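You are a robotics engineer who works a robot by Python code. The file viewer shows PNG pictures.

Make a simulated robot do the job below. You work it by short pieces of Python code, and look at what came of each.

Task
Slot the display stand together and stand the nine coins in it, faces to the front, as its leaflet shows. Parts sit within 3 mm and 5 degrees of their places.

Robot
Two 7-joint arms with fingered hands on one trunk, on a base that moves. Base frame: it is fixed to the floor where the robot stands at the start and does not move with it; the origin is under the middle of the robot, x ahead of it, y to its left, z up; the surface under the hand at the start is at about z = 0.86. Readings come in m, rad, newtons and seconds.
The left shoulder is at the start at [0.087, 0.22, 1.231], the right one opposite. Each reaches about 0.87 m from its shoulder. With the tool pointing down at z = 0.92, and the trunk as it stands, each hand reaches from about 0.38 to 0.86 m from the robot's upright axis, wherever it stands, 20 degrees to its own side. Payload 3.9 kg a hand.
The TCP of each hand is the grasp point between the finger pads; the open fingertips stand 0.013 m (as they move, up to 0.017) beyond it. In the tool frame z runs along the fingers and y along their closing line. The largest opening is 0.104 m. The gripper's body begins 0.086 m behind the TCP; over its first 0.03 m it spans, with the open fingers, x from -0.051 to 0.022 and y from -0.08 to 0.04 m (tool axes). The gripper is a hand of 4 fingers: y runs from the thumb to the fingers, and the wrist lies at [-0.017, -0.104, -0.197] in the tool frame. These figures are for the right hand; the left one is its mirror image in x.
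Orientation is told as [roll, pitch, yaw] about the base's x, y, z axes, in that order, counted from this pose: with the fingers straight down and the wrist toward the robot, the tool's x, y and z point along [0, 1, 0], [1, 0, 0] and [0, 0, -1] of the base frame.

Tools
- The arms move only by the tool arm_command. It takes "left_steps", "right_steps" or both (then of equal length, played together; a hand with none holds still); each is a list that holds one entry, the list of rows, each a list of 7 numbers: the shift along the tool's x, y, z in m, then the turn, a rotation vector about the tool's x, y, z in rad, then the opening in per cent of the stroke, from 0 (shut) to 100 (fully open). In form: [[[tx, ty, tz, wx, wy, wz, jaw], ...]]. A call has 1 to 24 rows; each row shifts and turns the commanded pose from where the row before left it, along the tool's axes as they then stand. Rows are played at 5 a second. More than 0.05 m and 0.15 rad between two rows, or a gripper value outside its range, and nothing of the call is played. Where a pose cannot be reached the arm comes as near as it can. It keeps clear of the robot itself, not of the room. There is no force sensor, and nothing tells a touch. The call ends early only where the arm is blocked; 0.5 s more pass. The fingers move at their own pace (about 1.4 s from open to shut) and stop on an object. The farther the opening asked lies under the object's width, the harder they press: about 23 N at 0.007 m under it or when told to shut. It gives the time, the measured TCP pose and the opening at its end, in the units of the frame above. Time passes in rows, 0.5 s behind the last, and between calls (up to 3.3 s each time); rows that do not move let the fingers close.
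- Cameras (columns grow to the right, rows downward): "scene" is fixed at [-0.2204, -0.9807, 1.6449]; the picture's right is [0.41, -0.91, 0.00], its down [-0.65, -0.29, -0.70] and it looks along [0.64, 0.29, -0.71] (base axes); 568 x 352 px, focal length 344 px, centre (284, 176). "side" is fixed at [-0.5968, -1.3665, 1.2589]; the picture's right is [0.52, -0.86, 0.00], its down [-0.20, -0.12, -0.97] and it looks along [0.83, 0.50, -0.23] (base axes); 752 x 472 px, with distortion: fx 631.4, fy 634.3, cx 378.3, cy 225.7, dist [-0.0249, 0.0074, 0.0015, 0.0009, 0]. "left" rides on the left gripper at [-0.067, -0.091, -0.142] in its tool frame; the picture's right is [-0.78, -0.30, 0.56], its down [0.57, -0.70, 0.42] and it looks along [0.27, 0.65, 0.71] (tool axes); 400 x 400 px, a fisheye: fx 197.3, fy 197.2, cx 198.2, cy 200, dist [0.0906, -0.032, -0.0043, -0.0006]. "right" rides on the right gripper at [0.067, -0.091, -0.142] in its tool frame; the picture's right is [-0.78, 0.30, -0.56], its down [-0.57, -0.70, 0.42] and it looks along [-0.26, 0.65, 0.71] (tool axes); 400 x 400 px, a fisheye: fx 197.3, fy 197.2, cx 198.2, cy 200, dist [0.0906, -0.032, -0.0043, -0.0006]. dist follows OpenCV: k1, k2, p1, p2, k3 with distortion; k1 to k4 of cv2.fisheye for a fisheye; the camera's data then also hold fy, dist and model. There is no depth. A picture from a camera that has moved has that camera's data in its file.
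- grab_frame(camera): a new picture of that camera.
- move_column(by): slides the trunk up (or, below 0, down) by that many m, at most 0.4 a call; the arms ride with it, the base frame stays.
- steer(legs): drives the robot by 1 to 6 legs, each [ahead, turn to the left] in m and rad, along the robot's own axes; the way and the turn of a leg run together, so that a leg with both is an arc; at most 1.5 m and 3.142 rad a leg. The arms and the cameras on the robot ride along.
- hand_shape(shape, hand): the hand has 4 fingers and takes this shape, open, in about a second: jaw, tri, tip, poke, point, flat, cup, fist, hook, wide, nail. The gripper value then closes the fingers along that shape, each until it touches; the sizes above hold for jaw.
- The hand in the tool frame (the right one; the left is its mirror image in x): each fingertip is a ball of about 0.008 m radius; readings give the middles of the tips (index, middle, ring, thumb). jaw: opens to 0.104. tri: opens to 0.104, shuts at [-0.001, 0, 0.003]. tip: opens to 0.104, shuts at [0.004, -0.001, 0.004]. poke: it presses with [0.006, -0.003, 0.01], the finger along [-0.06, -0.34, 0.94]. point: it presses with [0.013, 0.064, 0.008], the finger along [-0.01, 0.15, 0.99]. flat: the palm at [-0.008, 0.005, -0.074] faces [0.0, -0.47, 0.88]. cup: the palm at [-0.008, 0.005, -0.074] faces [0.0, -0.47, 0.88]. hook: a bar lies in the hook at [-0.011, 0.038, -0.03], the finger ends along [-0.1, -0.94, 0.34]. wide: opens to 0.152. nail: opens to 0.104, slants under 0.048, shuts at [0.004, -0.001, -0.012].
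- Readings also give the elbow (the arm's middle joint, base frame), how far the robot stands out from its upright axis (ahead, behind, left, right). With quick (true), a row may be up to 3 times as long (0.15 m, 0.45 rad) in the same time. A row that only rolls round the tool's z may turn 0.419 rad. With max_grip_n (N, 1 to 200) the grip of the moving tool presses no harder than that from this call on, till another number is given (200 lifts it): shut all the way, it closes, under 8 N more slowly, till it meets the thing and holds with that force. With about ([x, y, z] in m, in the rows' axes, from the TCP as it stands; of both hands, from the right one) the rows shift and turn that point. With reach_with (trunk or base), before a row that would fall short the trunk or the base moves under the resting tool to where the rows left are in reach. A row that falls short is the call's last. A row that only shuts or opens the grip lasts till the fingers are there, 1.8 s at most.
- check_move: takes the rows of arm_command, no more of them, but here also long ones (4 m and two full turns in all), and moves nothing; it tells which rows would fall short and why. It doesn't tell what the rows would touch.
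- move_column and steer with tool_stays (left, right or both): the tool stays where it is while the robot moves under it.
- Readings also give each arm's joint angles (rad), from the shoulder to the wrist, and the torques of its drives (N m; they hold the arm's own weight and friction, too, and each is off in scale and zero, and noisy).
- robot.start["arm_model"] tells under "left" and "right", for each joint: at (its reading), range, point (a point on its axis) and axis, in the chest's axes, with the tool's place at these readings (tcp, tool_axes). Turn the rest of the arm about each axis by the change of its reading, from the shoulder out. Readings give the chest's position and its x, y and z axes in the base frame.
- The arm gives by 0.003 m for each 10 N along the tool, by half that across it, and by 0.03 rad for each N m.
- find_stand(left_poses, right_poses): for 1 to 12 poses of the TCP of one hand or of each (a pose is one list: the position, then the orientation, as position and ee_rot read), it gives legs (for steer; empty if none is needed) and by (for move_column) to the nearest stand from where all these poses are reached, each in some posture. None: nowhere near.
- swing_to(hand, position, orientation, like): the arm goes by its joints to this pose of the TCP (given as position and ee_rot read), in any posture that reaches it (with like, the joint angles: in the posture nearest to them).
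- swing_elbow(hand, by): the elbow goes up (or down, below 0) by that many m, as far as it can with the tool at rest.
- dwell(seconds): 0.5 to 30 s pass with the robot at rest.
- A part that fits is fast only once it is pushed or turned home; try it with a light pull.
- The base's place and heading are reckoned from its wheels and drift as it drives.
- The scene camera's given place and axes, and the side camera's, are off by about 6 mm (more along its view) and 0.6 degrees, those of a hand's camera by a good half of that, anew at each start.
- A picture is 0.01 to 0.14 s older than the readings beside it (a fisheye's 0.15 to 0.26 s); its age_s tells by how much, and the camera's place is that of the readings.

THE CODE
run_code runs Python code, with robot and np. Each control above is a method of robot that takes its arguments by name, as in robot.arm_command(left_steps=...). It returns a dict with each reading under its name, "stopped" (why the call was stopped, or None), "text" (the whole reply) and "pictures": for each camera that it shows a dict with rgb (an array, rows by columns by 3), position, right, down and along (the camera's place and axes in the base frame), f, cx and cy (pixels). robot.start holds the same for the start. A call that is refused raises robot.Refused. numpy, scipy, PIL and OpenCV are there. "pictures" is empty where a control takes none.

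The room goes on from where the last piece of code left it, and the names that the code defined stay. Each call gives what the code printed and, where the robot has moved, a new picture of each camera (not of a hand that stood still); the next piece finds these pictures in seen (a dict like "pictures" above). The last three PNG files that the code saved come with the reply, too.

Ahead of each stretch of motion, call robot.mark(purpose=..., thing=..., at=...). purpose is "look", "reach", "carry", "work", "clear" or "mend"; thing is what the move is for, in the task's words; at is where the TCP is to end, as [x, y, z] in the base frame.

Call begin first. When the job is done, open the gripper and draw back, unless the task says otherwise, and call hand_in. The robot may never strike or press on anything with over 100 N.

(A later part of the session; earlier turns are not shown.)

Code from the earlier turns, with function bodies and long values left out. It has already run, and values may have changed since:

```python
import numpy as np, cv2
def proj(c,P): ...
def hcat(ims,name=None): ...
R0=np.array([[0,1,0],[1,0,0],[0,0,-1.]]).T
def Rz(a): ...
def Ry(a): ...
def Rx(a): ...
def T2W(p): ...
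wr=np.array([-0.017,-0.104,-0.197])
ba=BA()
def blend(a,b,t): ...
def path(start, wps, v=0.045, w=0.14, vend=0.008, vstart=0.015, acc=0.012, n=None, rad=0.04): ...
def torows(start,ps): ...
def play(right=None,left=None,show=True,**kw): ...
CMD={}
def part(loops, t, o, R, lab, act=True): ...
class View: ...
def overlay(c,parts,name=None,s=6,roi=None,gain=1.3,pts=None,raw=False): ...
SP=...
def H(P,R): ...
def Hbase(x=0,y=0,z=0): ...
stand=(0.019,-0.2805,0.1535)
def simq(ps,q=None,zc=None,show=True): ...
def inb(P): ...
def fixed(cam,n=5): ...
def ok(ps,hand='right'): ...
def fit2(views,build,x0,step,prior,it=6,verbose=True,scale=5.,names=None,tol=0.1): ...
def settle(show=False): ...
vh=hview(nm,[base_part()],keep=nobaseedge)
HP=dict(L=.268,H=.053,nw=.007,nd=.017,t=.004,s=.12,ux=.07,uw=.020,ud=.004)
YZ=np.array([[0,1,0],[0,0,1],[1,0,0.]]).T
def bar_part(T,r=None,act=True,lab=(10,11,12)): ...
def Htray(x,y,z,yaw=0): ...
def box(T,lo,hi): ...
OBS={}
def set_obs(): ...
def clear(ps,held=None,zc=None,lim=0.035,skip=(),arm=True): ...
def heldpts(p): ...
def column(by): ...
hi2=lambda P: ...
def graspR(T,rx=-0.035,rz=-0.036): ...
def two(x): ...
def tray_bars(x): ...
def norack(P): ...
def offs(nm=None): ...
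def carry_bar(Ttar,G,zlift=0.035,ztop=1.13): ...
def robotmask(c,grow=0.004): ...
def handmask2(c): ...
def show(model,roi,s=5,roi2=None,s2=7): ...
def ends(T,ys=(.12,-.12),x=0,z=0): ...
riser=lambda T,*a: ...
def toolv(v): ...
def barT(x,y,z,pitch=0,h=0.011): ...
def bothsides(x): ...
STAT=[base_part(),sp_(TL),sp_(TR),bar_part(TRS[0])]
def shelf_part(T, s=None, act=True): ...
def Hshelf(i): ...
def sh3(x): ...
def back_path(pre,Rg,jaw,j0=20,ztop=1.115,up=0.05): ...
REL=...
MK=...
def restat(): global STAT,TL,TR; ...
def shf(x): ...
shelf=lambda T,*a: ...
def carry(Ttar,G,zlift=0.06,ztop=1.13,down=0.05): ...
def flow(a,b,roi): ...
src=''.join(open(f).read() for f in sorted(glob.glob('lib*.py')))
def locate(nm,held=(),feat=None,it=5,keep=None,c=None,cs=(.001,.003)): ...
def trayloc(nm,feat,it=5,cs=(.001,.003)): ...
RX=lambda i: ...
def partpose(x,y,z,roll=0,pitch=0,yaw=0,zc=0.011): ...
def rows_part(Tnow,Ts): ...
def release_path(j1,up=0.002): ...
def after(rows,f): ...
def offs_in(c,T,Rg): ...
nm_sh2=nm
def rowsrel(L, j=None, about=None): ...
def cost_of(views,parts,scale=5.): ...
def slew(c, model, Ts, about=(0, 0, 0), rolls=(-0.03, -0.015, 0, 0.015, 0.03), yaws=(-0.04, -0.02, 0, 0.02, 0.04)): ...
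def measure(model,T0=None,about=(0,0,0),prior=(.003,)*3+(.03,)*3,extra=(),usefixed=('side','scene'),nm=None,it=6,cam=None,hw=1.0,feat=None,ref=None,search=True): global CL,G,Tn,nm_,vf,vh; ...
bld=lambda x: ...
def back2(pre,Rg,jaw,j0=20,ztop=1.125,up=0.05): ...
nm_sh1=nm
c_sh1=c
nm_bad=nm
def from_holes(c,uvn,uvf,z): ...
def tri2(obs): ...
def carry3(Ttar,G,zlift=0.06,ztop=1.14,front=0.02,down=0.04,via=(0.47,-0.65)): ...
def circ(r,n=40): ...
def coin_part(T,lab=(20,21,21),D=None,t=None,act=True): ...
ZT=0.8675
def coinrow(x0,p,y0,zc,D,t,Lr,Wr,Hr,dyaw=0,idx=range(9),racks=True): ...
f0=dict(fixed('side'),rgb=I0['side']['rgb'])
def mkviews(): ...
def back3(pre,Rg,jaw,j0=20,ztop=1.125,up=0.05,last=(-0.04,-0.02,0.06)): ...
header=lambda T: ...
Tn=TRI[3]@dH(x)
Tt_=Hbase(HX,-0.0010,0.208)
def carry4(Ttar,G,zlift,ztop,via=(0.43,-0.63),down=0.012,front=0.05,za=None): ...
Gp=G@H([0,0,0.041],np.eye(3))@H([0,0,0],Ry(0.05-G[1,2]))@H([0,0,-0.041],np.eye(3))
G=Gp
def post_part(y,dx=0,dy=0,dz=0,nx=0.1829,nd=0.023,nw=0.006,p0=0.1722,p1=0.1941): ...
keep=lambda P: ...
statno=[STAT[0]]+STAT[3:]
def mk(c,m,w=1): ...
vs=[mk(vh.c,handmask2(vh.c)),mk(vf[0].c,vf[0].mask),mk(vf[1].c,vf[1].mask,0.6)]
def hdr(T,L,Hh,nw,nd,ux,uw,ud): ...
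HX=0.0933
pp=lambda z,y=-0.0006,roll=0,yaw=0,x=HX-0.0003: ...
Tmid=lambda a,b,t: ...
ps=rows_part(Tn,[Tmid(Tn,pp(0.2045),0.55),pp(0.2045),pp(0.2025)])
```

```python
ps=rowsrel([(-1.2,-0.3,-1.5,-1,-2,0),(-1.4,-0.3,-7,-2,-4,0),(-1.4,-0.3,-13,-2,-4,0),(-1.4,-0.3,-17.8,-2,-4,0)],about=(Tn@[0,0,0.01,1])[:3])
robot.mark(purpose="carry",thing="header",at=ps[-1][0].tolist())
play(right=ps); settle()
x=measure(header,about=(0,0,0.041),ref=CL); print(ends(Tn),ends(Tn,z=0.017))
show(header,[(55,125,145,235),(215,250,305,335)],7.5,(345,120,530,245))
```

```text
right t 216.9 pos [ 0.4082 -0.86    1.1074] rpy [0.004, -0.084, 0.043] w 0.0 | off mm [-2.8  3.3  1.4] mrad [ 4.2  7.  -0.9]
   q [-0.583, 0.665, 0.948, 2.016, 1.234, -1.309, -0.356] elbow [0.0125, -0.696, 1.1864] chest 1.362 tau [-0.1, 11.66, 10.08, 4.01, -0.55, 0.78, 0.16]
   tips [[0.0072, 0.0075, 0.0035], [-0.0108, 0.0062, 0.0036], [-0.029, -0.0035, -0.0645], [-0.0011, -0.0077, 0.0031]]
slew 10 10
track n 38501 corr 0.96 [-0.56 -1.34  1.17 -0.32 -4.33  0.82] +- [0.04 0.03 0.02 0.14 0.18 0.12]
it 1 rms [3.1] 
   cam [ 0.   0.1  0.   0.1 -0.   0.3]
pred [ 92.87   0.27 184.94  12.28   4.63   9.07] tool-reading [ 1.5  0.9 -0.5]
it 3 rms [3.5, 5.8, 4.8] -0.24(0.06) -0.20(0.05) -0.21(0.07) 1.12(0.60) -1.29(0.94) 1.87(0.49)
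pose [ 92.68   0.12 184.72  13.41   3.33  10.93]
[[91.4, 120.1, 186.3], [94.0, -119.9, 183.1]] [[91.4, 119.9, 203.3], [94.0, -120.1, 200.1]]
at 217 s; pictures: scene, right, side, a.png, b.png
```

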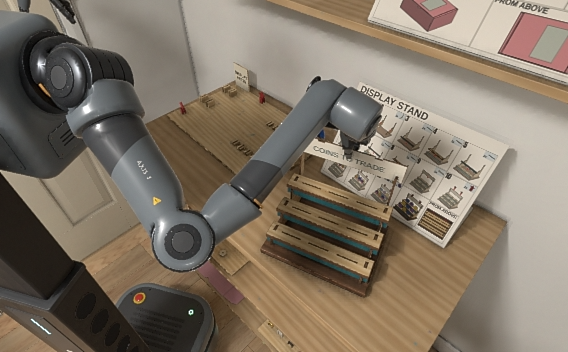

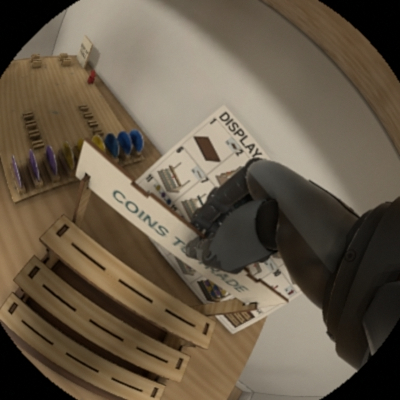

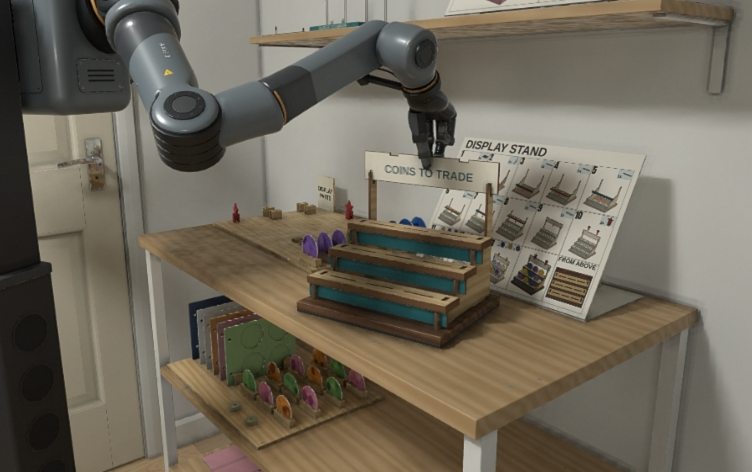

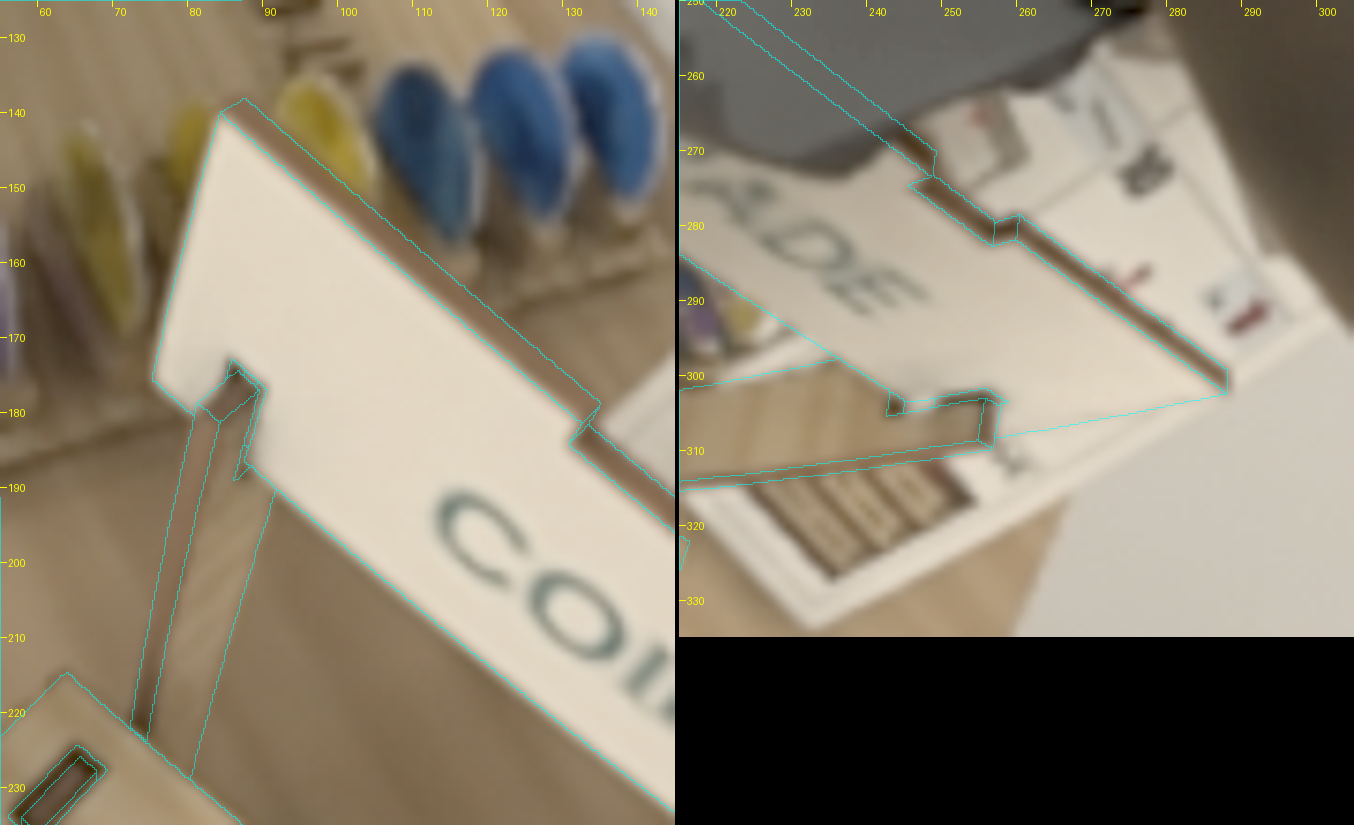

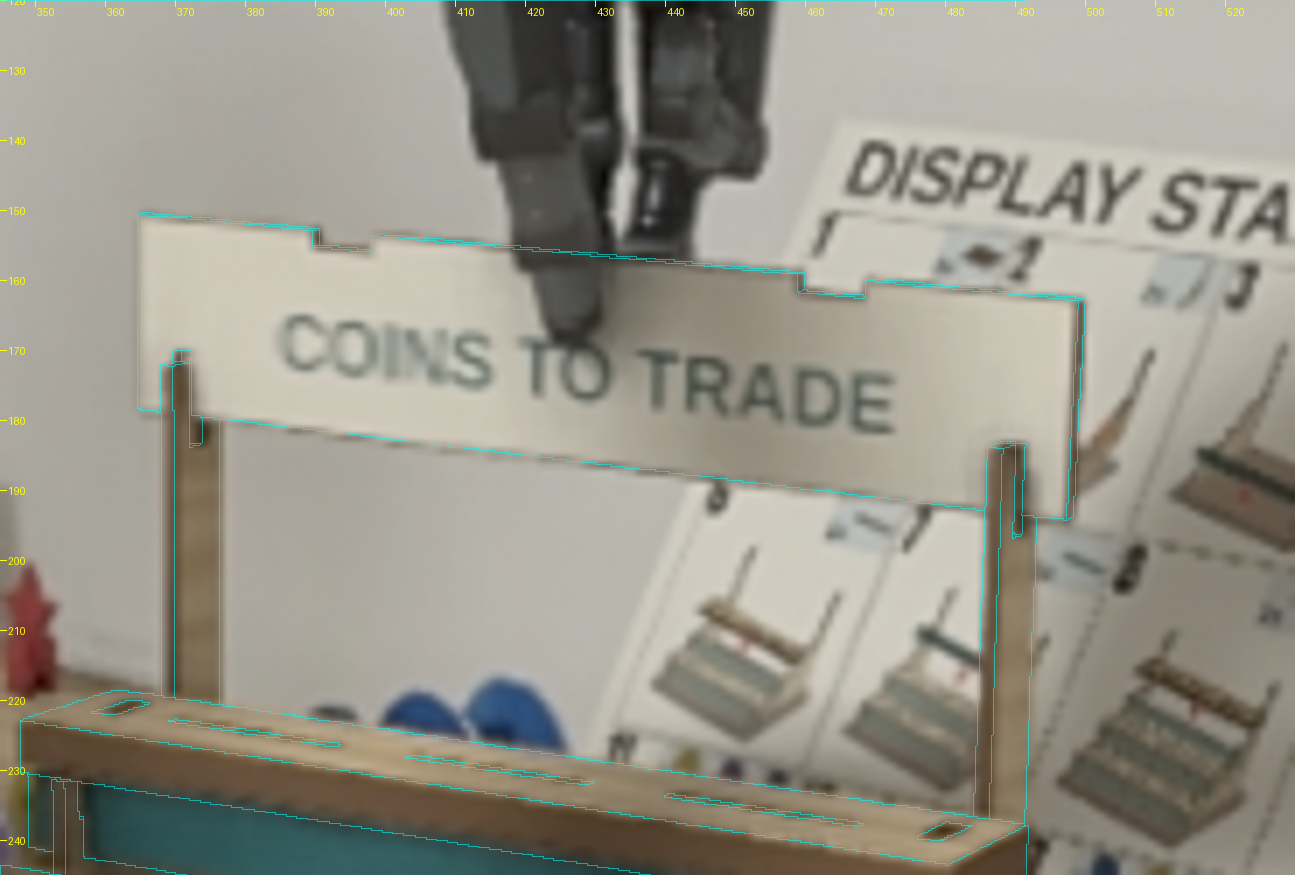

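```python
ps=rowsrel([(0.2,0,-0.6,0,-1,-6),(0.6,0,-2,0,-2,-12),(0.9,0,-3.5,-5,-3,-16),(0.7,0,-6.5,-11,-3,-13)],about=(Tn@[0,0,0.017,1])[:3])
robot.mark(purpose="carry",thing="header",at=ps[-1][0].tolist())
play(right=ps); settle()
x=measure(header,about=(0,0,0.041),ref=CL); print(ends(Tn),ends(Tn,z=0.017))
show(header,[(55,125,145,235),(215,250,305,335)],7.5,(345,120,530,245))
```

```text
right t 218.7 pos [ 0.4101 -0.8591  1.1007] rpy [-0.007, -0.094, 0.033] w 0.0 | off mm [-1.5  4.   1.2] mrad [ 4.8 -1.   1.1]
   q [-0.585, 0.642, 0.932, 2.026, 1.206, -1.283, -0.36] elbow [0.0091, -0.6928, 1.1817] chest 1.362 tau [0.31, 12.45, 9.15, 4.49, -0.5, 0.8, 0.19]
   tips [[0.0072, 0.0075, 0.0035], [-0.0108, 0.0062, 0.0036], [-0.029, -0.0035, -0.0645], [-0.0011, -0.0077, 0.0031]]
slew 5 0
track n 40850 corr 0.98 [ 0.62 -0.74  0.65  0.62 -4.77 -0.24] +- [0.03 0.03 0.02 0.13 0.17 0.11]
it 3 rms [3.2] 
   cam [ 0.4  0.3 -0.2  1.1  0.4  1.8]
pred [ 93.88   0.94 177.54   9.98  -8.29   1.37] tool-reading [ 0.9 -0.6  0.5]
it 3 rms [3.6, 5.5, 4.7] -0.07(0.06) 0.14(0.05) -0.11(0.07) -4.80(0.62) 19.47(0.93) -2.90(0.53)
pose [ 93.01   0.89 177.42   5.19  11.19  -1.45]
[[93.2, 120.9, 178.0], [92.8, -119.1, 176.8]] [[93.4, 120.8, 195.0], [93.0, -119.2, 193.8]]
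at 219 s; pictures: scene, right, side, a.png, b.png
```

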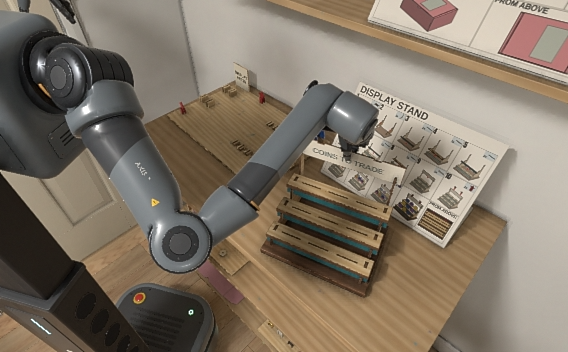

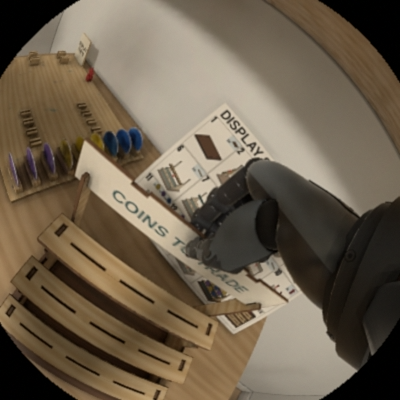

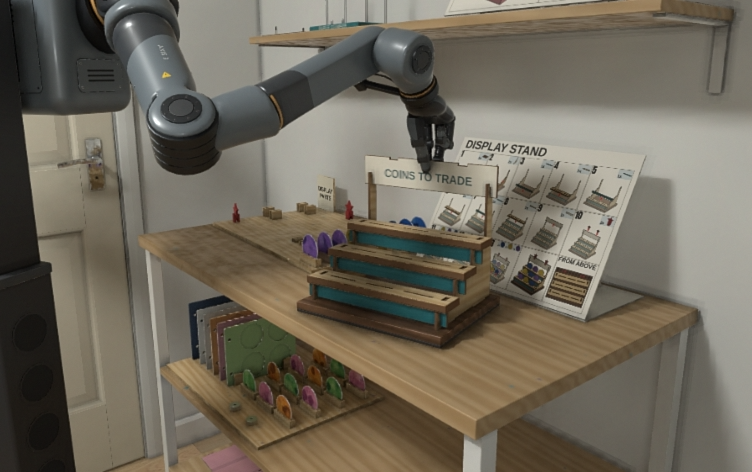

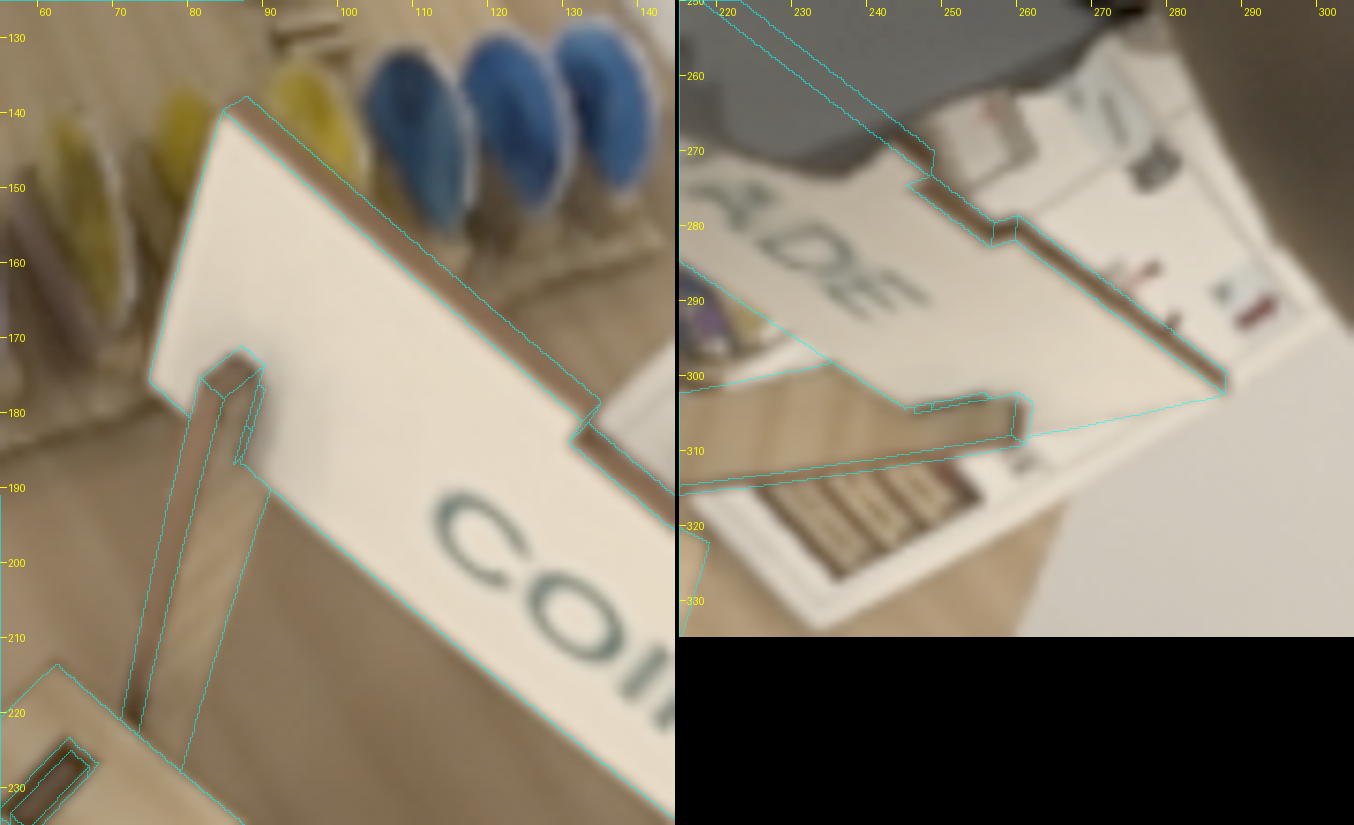

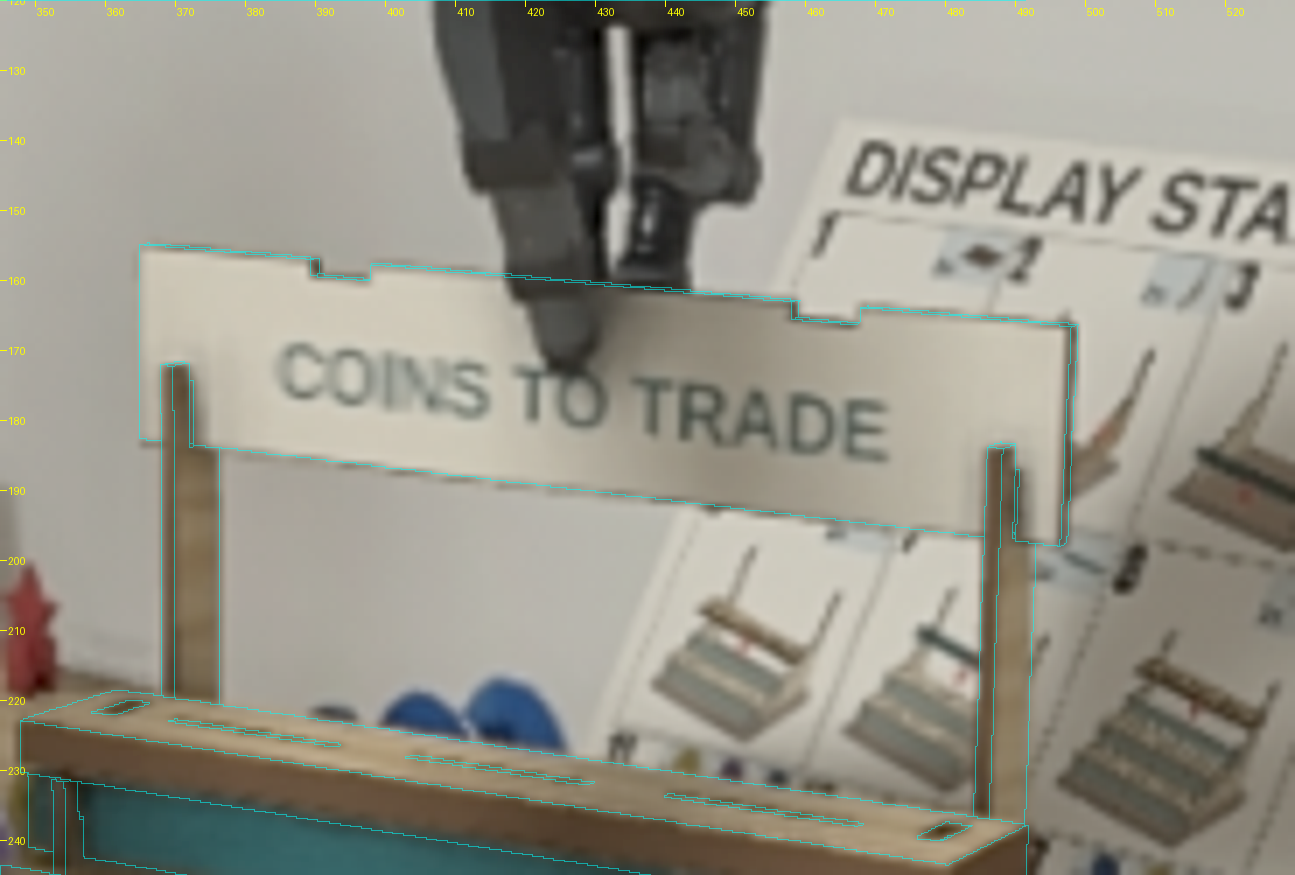

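```python
ps=rowsrel([(0,-0.7,-5,-3,-4,0),(0,-0.9,-11,-5,-8,0),(0,-0.9,-16,-5,-8,0),(0,-0.9,-18.8,-5,-8,0)],about=(Tn@[0,0,0.017,1])[:3])
robot.mark(purpose="carry",thing="header",at=ps[-1][0].tolist())
play(right=ps); settle()
x=measure(header,about=(0,0,0.041),ref=CL); print(ends(Tn),ends(Tn,z=0.017))
show(header,[(55,125,145,235),(215,250,305,335)],7.5,(345,120,530,245))
```

```text
right t 220.4 pos [ 0.4087 -0.8599  1.0835] rpy [-0.017, -0.101, 0.035] w 0.0 | off mm [-2.6  3.9  2.7] mrad [ 0.5 -0.6  2.1]
   q [-0.583, 0.62, 0.902, 2.012, 1.182, -1.246, -0.387] elbow [0.0076, -0.6855, 1.1774] chest 1.3625 tau [-1.88, 10.21, 8.22, 3.77, -0.43, 0.54, 0.18]
   tips [[0.0072, 0.0075, 0.0035], [-0.011, 0.006, 0.0036], [-0.029, -0.0035, -0.0645], [-0.0011, -0.0077, 0.0031]]
slew 5 0
track n 40184 corr 0.96 [ 1.68 -0.32 -0.25 -0.98 -3.42  2.43] +- [0.03 0.02 0.02 0.13 0.17 0.11]
it 3 rms [3.2] 
   cam [-0.1 -0.1  0.2 -0.5 -0.7 -0.6]
pred [ 93.36  -0.05 160.9    0.65   6.01  -0.85] tool-reading [ 0.6 -0.9  1.2]
it 2 rms [3.5, 5.7, 5.1] 0.02(0.06) -0.02(0.06) 0.13(0.07) 1.24(0.66) 3.82(0.91) 0.34(0.56)
pose [ 93.22  -0.02 161.04   1.9    9.82  -0.51]
[[93.3, 120.0, 161.3], [93.2, -120.0, 160.8]] [[93.5, 119.9, 178.3], [93.3, -120.1, 177.8]]
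at 221 s; pictures: scene, right, side, a.png, b.png
```

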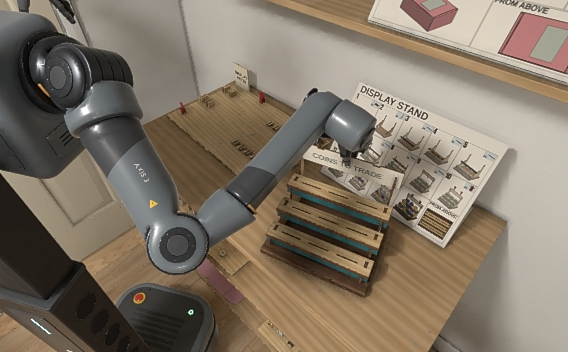

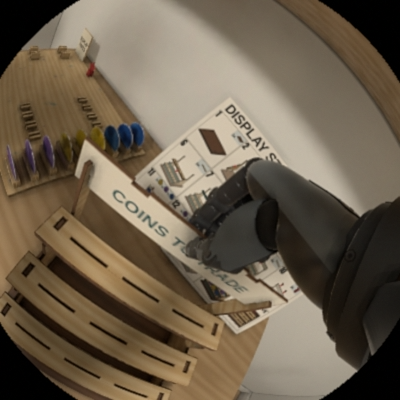

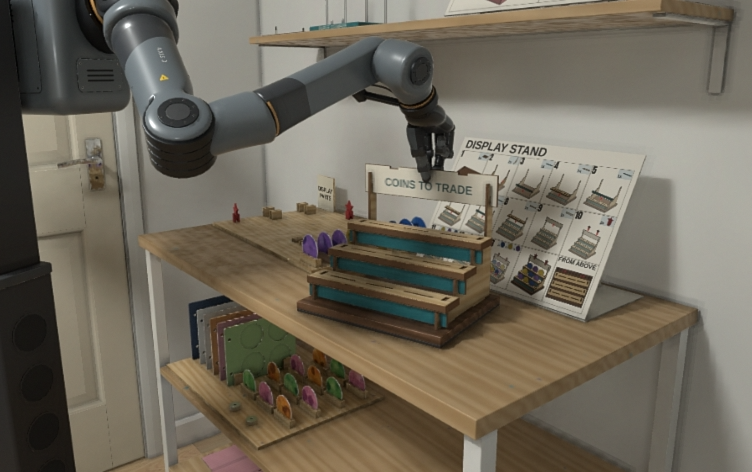

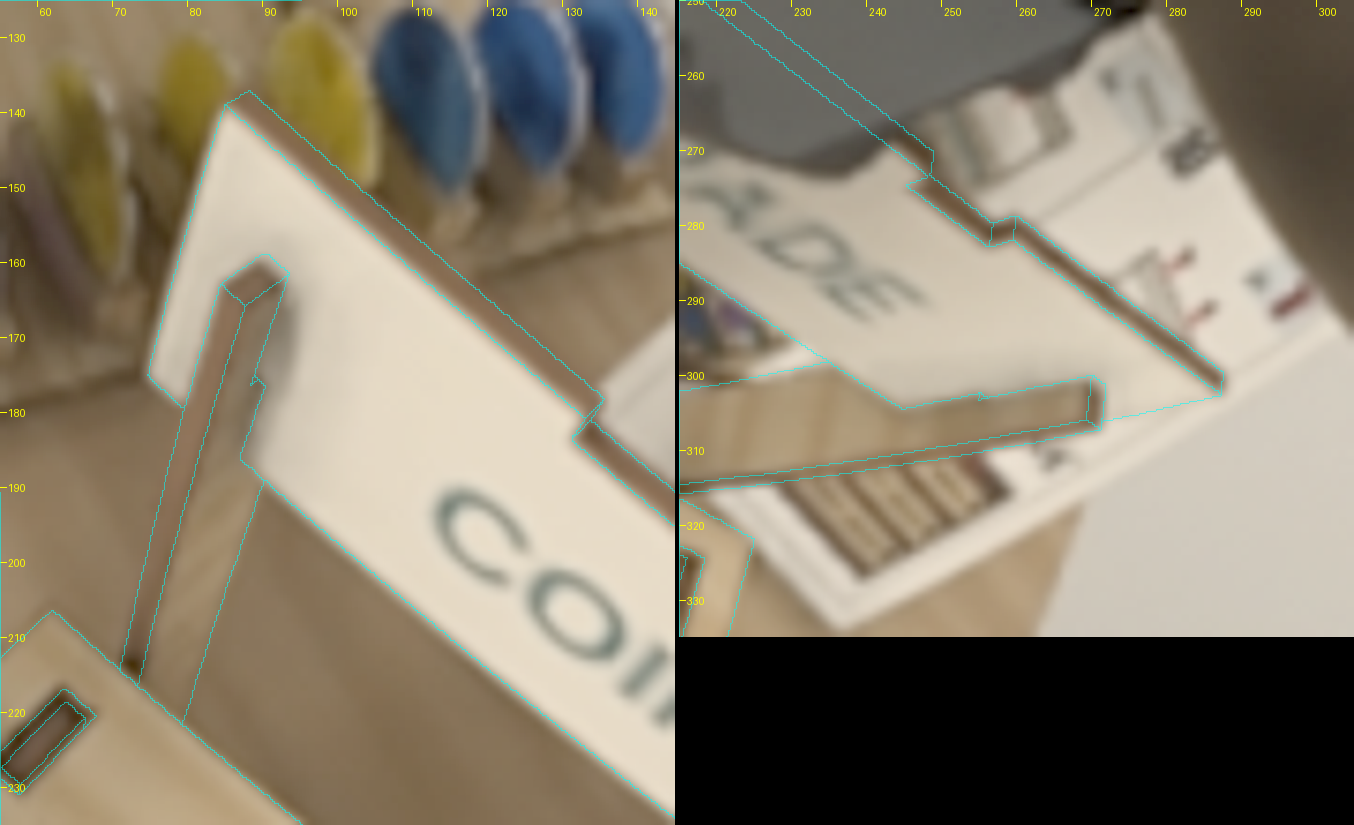

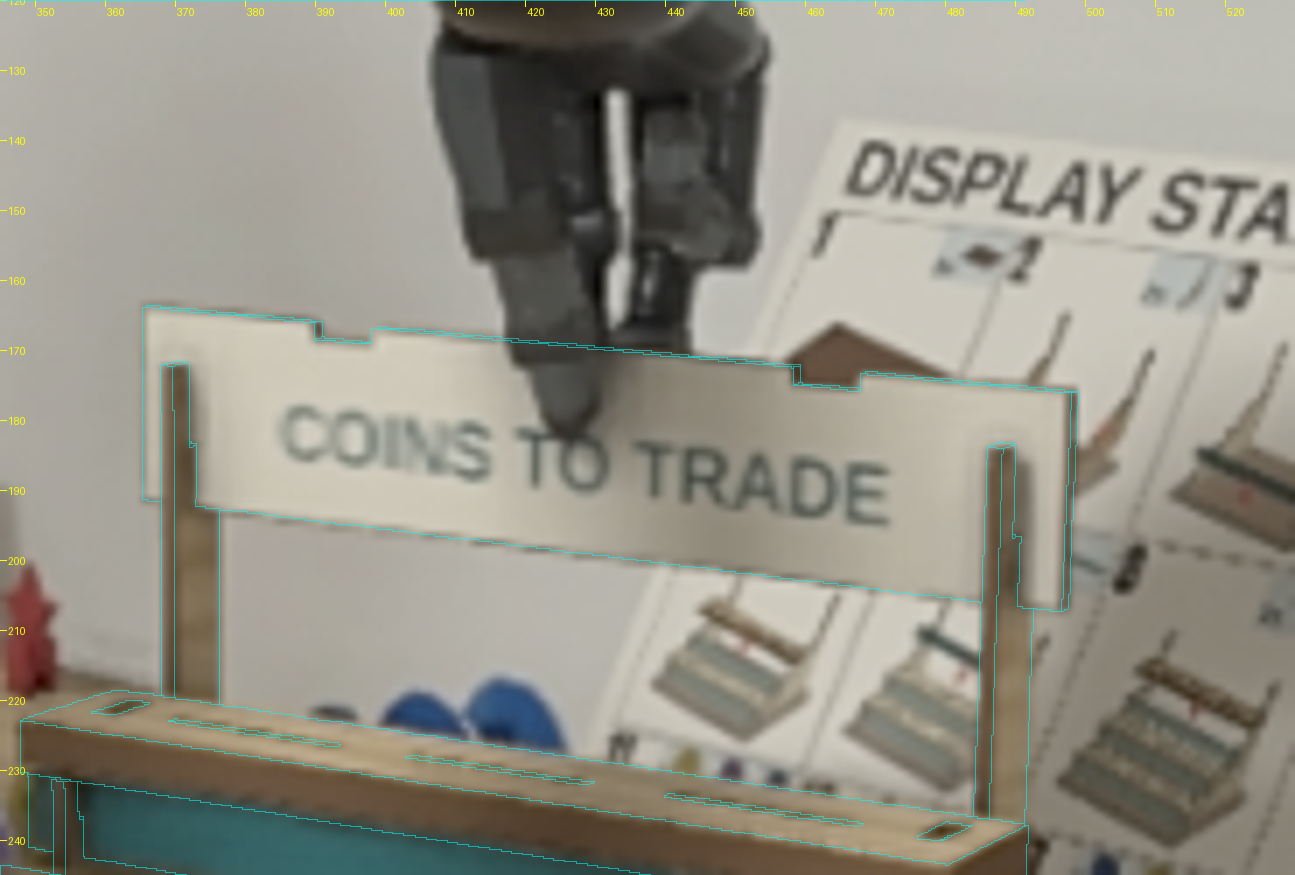

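```python
MK['header']=header
REL.append(('header',H([0.0933,0.0,0.1610],Ry(0.008)))); restat()
OBS['header']=box(Hbase(),[.091,-.135,.161],[.096,.135,.214])
print(list(ba.pics.keys())[-30:], nm_sh2,nm_sh1,nm_bad)
k0=int(nm_sh1[1:]); names=[nm_sh2,nm_sh1,nm_bad,'r%d'%(k0+3),'r%d'%(k0+5)]
S1=T2W([0.056,-0.028,0.893]); S2=T2W([0.326,-0.187,0.893])
def crop(c,X,r=28,s=8,parts=()):
    u,v=np.round(proj(c,X)).astype(int); return overlay(c,list(parts),s=s,roi=(u-r,v-r,u+r,v+r),gain=1.6)
hcat([crop(ba.cam(n),S1,26,5.5) for n in names],'a.png'); hcat([crop(ba.cam(n),S2,26,5.5) for n in names],'b.png')
f=fixed('side'); hcat([crop(f0,S1,16,16),crop(f0,S2,16,16)],'c.png')
```

```text
['r51', 'r52', 'r53', 'r54', 'r55', 'r56', 'r57', 'r58', 'r59', 'r60', 'r61', 'r62', 'r63', 'r64', 'r65', 'r66', 'r67', 'r68', 'r69', 'r70', 'r71', 'r72', 'r73', 'r74', 'r75', 'r76', 'r77', 'r78', 'r79', 'r80'] r47 r63 r64
at 221 s; pictures: a.png, b.png, c.png
```

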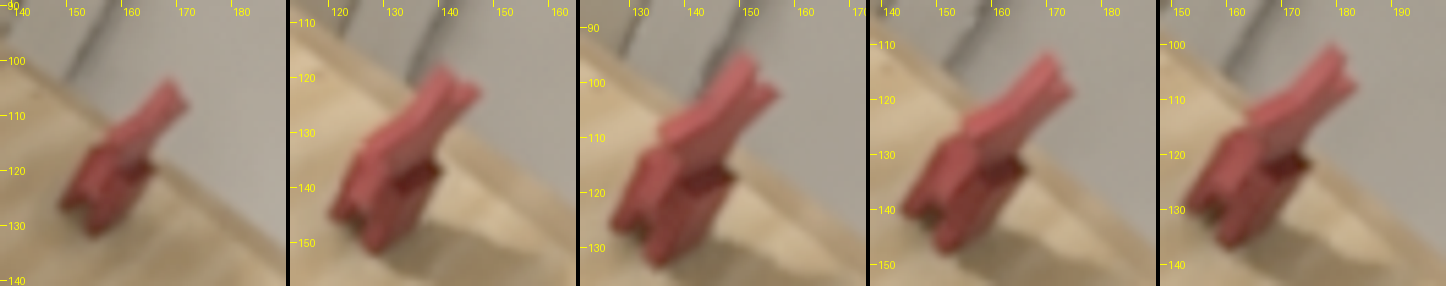

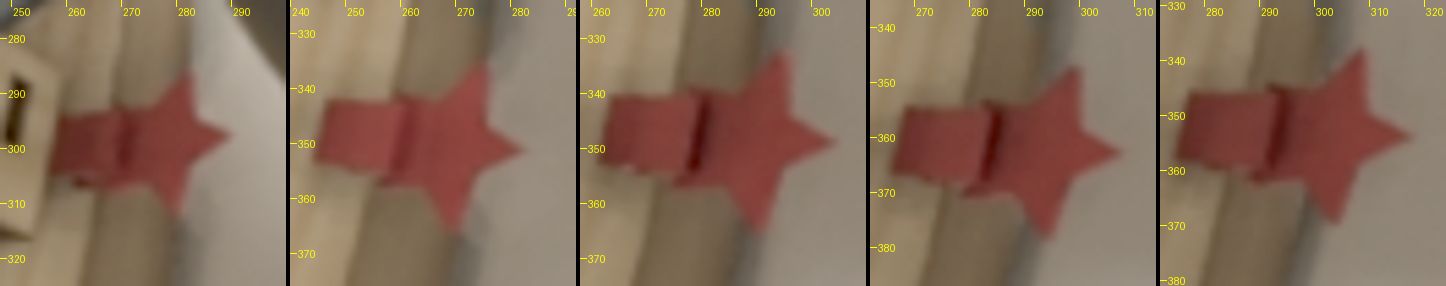

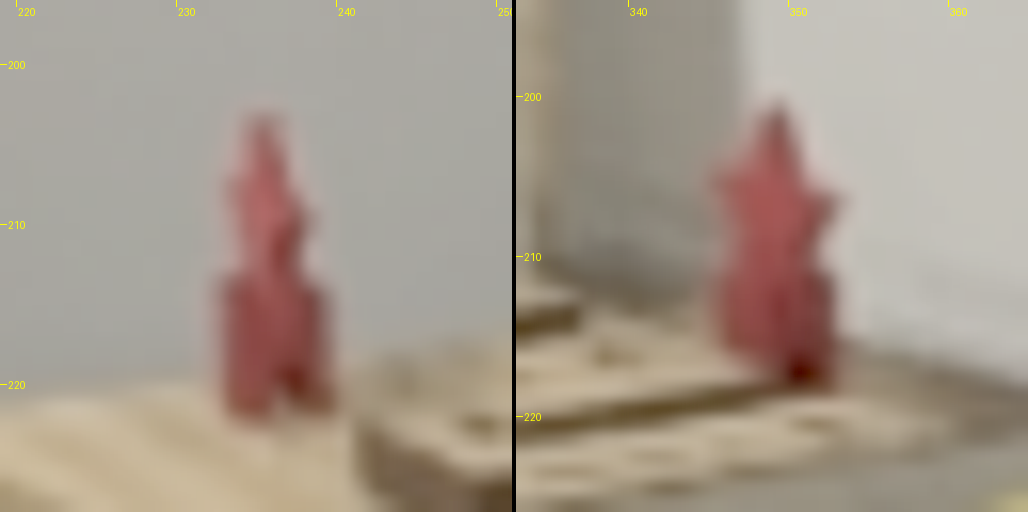

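```python
STP=dict(Tf=.014,Wf=.016,Hf=.022,sw=.006,sd=.011,zs=.034,Ro=.018,Ri=.008,ts=.004)
XZ=np.array([[1,0,0],[0,0,1],[0,-1,0.]]).T
def star(T,s=None):
    s=s or STP; a=np.pi/2+np.arange(10)*np.pi/5; r=np.where(np.arange(10)%2==0,s['Ro'],s['Ri'])
    L=np.c_[r*np.cos(a),r*np.sin(a)+s['zs']]
    F=[(-s['Tf']/2,0),(-s['sw']/2,0),(-s['sw']/2,s['sd']),(s['sw']/2,s['sd']),(s['sw']/2,0),(s['Tf']/2,0),(s['Tf']/2,s['Hf']),(-s['Tf']/2,s['Hf'])]
    return [part([L],s['ts'],T[:3,3],T[:3,:3]@YZ,(30,31,31)),part([F],s['Wf'],T[:3,3],T[:3,:3]@XZ,(32,33,34))]
TS=[Htray(0.056,-0.028,ZT),Htray(0.326,-0.187,ZT)]
cams=[ba.cam(names[0]),c_sh1]+[ba.cam(n) for n in names[2:]]
def showstars(cams,TS,extra=()):
    P_=star(TS[0])+star(TS[1])
    hcat([crop(c,(TS[0]@[0,0,.025,1])[:3],24,6,P_) for c in cams],'a.png'); hcat([crop(c,(TS[1]@[0,0,.025,1])[:3],24,6,P_) for c in cams],'b.png')
    hcat([crop(f0,(T@[0,0,.025,1])[:3],16,16,P_) for T in TS],'c.png')
showstars(cams,TS)
```

```text
at 221 s; pictures: a.png, b.png, c.png
```

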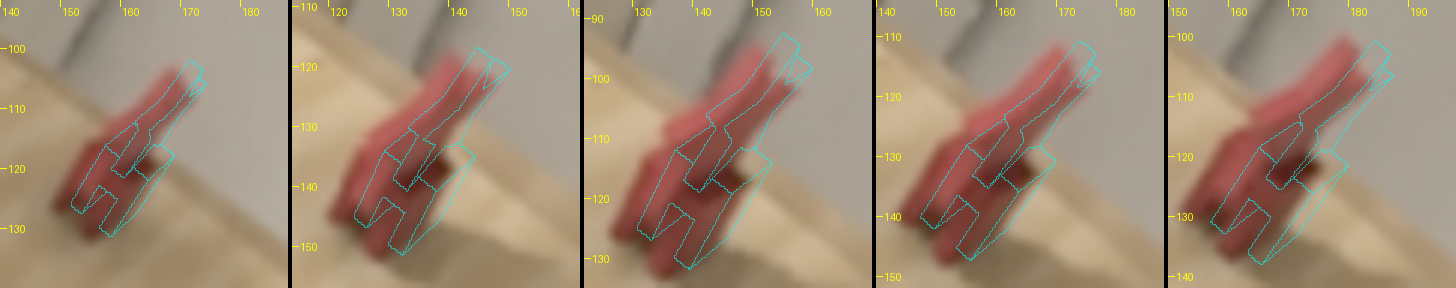

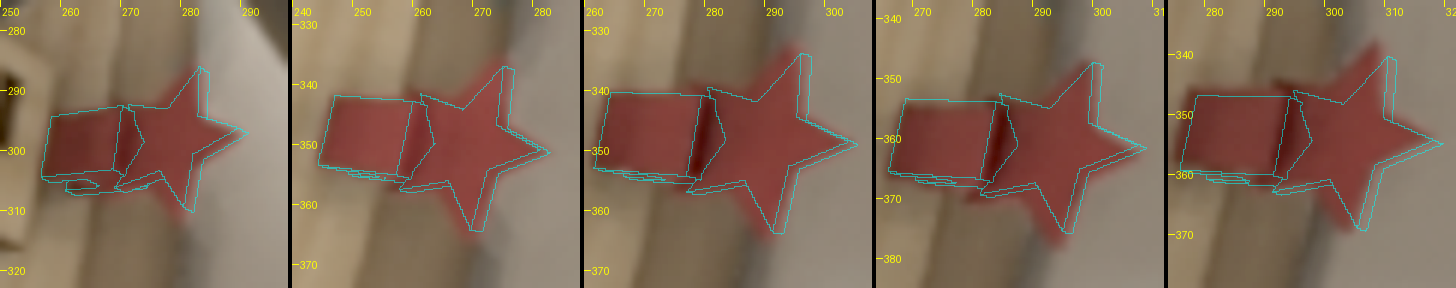

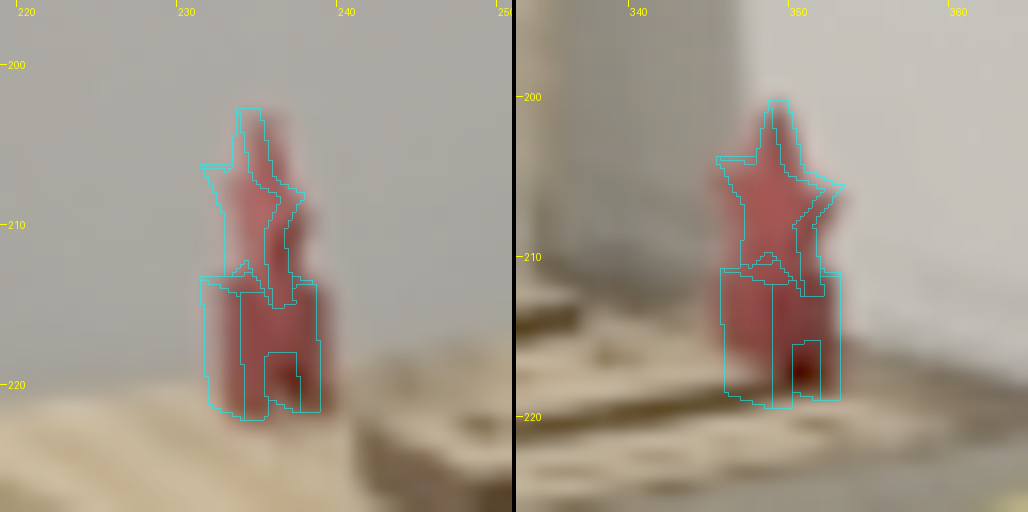

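```python
import time; t0=time.time()
keys=['Tf','Wf','Hf','sw','sd','zs','Ro','Ri','ts']; STP.update(zs=.032,Ro=.0195,Ri=.0095,Hf=.021,sd=.008)
class Sub(View):
    pass
def bld(x,i): return star(Htray(x[3*i],x[3*i+1],ZT,x[3*i+2]),dict(zip(keys,x[6:])))
class One(View):
    def __init__(s,i,*a,**k): View.__init__(s,*a,**k); s.i=i
    def prep(s,parts): View.prep(s,parts[2*s.i:2*s.i+2])
    def res(s,parts,img=False): return View.res(s,parts[2*s.i:2*s.i+2])
vs=[]
for i in(0,1):
    for k,c in enumerate(cams):
        if i==1 and k==0: continue
        v=One(i,c,[]); v.cs=[.0005 if k==1 else .0012]*3+[.002]*3; vs.append(v)
    vs.append(One(i,f0,[],w=0.7))
x0=[0.054,-0.034,0,0.3255,-0.187,0]+[STP[k] for k in keys]
xs,sd=fit2(vs,lambda x:bld(x,0)+bld(x,1),x0,[.0005,.0005,.02]*2+[.0005]*9,[.004,.004,.15]*2+[.003]*9,it=9,names='x1 y1 a1 x2 y2 a2'.split()+keys)
STP.update(dict(zip(keys,xs[6:]))); TS=[Htray(xs[3*i],xs[3*i+1],ZT,xs[3*i+2]) for i in(0,1)]; P_=star(TS[0])+star(TS[1])
hcat([crop(v.c,(TS[0]@[0,0,.025,1])[:3],24,6,P_) for v in vs[:5]],'a.png'); hcat([crop(v.c,(TS[1]@[0,0,.025,1])[:3],24,6,P_) for v in vs[6:10]],'b.png')
hcat([crop(f0,(T@[0,0,.025,1])[:3],16,16,P_) for T in TS],'c.png'); print(time.time()-t0)
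```

```text
it 9 rms [2.9, 3.2, 3.2, 3.0, 2.9, 3.3, 2.6, 2.3, 2.4, 2.4, 4.7] x1=54.99(0.23) y1=-35.79(0.44) a1=-123.04(4.02) x2=324.86(0.36) y2=-187.44(0.40) a2=6.44(10.64) Tf=15.45(0.11) Wf=15.44(0.16) Hf=23.13(0.13) sw=2.02(0.29) sd=9.85(0.48) zs=31.87(0.11) Ro=20.08(0.11) Ri=9.98(0.13) ts=4.58(0.09)
   cam [ 0.1 -0.   0.1 -1.   0.7 -0.6]
   cam [ 0.1  0.6  0.2 -2.2  0.3 -0.2]
   cam [ 0.3 -0.2  0.   0.6 -1.1  1. ]
   cam [-0.   0.6  0.4  0.1 -0.1 -1. ]
   cam [ 1.3  1.8  0.9 -1.2  0.8 -0.2]
   cam [-0.4  0.1  0.1 -0.4 -0.9  1.1]
   cam [-0.3  0.2 -0.2  0.1  0.   0.3]
   cam [-0.2 -0.8  0.9  0.2 -0.6 -0.4]
   cam [ 0.8  1.4 -0.3 -1.2  0.9  0.4]
69.86096787452698
at 221 s; pictures: a.png, b.png, c.png
```

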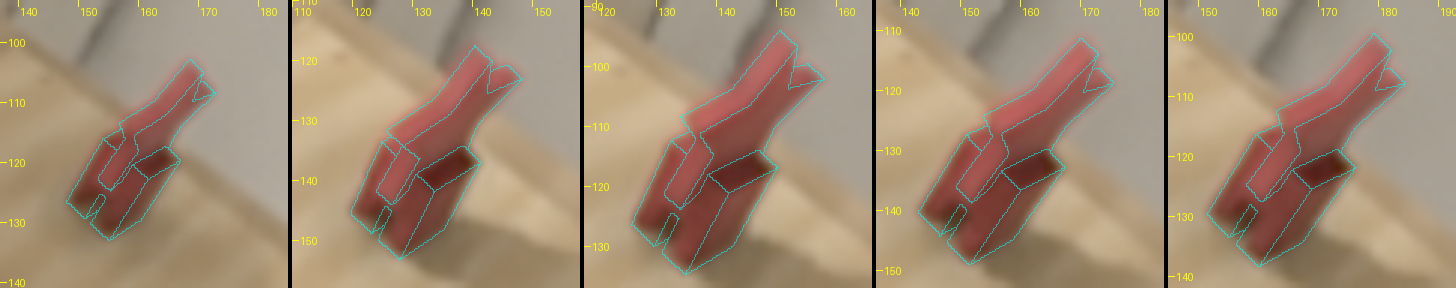

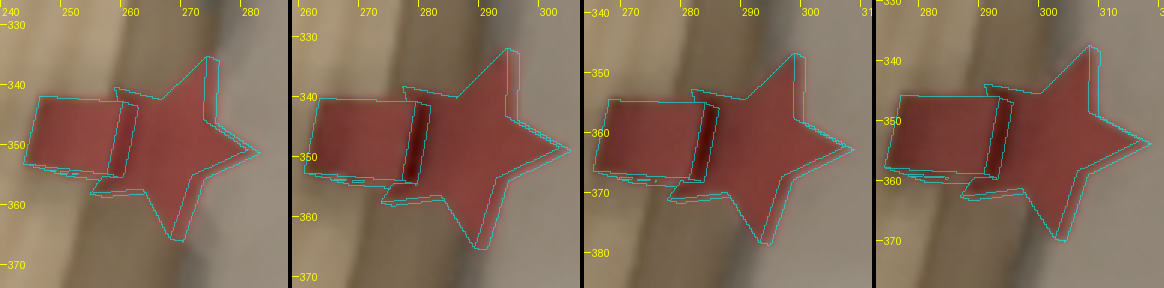

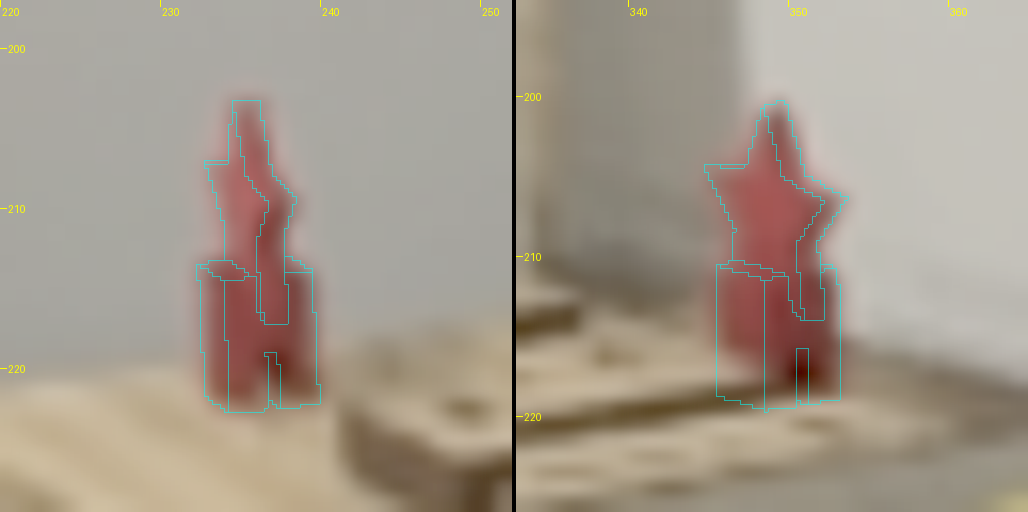

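```python
STP.update(sw=.0062,sd=.011)
OBS['star2']=box(TS[1],[-.008,-.02,0],[.008,.02,.052]); OBS['star1']=box(TS[0],[-.008,-.02,0],[.008,.02,.052])
def wd(P,R,zc): return np.linalg.norm(P+R@wr-np.array([stand[0],stand[1],zc])-Rz(stand[2])@[.07,-.2175,.0075])
def star_grasp(T,rx=-0.08,rz=-0.05,ry=0):
    R=T[:3,:3]@R0@Rx(rx)@Rz(rz)@Ry(ry); return (T@[0,0,0.0355,1])[:3]-R@[-0.002,0,0.003],R
for i in(0,1):
    for rx in(-0.08,-0.15):
        P,R=star_grasp(TS[i],rx); print(i,rx,np.round(P,3),[round(wd(P,R,z),3) for z in(1.362,1.3,1.25,1.2)],round(wd(P+[0,0,.04],R,1.362),3))
print(src[src.find('def simq'):src.find('def simq')+1300].split('\ndef ')[0]); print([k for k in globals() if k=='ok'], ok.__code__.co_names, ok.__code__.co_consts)
```

```text
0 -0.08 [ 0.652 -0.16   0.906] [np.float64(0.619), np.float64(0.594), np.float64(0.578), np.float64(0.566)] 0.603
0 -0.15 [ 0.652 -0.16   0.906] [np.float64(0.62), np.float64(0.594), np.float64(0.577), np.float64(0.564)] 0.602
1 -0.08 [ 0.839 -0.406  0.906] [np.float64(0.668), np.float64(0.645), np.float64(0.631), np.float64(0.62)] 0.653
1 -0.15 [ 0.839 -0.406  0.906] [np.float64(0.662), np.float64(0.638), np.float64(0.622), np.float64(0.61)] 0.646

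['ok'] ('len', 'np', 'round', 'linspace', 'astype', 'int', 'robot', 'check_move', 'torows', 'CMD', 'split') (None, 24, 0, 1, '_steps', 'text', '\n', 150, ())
at 221 s; pictures: none, as the robot has not moved
```

```python
Pg,Rg=star_grasp(TS[0],-0.08); pre=Pg+[0,0,0.04]
rel_=release_path(16)
def to_tray(pre,Rg,jaw,j0,up=0.035,vias=()):
    P0,R0_,_=CMD['right']; mid=lambda t:blend((P0,R0_,0),(pre,Rg,0),t)[1]; n=len(vias)
    return [(P0+[0,0,up],R0_,j0,0.03,0.025)]+[(np.array(v[:3],float),mid(v[3]),j0+(jaw-j0)*v[3],None,0.08) for v in vias]+[(pre,Rg,jaw)]
ps=rel_+after(rel_,lambda:to_tray(pre,Rg,16,16,vias=[(0.47,-0.70,1.125,0.1),(0.57,-0.47,1.06,0.45),(0.64,-0.22,0.99,0.92)]))
clear(ps+[(Pg,Rg,16)]); Q=np.array(simq(ps+[(Pg,Rg,16)],show=False)); print(np.round(Q[::2],2),np.round(Q[-1],2)); print(len(ps))
```

```text
rows 23 near: {'hand/header': (8, 3), 'hand/postL': (31, 7), 'hand/star1': (3, 23), 'hand/table': (32, 23)}
   min wrist-shoulder 0.306 max 0.62
[[-0.58  0.62  0.9   2.    1.18 -1.24 -0.39]
 [-0.58  0.65  0.94  2.02  1.21 -1.28 -0.36]
 [-0.58  0.63  0.84  2.22  1.07 -1.29 -0.14]
 [-0.54  0.62  0.62  2.38  0.82 -1.29  0.13]
 [-0.42  0.64  0.31  2.43  0.5  -1.33  0.41]
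 [-0.23  0.64 -0.03  2.37  0.2  -1.4   0.66]
 [-0.01  0.56 -0.32  2.21 -0.02 -1.49  0.86]
 [ 0.19  0.41 -0.52  1.99 -0.18 -1.56  1.03]
 [ 0.36  0.23 -0.65  1.7  -0.28 -1.59  1.21]
 [ 0.55  0.04 -0.72  1.32 -0.32 -1.56  1.39]
 [ 0.7  -0.1  -0.76  0.96 -0.3  -1.46  1.55]
 [ 0.76 -0.17 -0.8   0.7  -0.28 -1.31  1.67]] [ 0.76 -0.17 -0.8   0.7  -0.28 -1.31  1.67]
22
at 221 s; pictures: none, as the robot has not moved
```

```python
ps=rel_+after(rel_,lambda:to_tray(pre,Rg,16,16,vias=[(0.51,-0.71,1.12,0.1),(0.60,-0.47,1.05,0.45),(0.645,-0.22,0.985,0.92)]))
clear(ps+[(Pg,Rg,16)]); print(len(ps))
print(robot.check_move(right_steps=[torows(CMD['right'],ps[1:]+[(Pg,Rg,16)])])['text'][:900])
```

```text
rows 24 near: {'hand/header': (8, 3), 'hand/star1': (3, 24), 'hand/table': (32, 24)}
   min wrist-shoulder 0.342 max 0.62
23
every row is in reach
right fingertips at the last pose, as now bent (base frame): [[0.658, -0.154, 0.904], [0.648, -0.169, 0.903], [0.626, -0.178, 0.971], [0.641, -0.152, 0.903]]
at 221 s; pictures: scene, side
```

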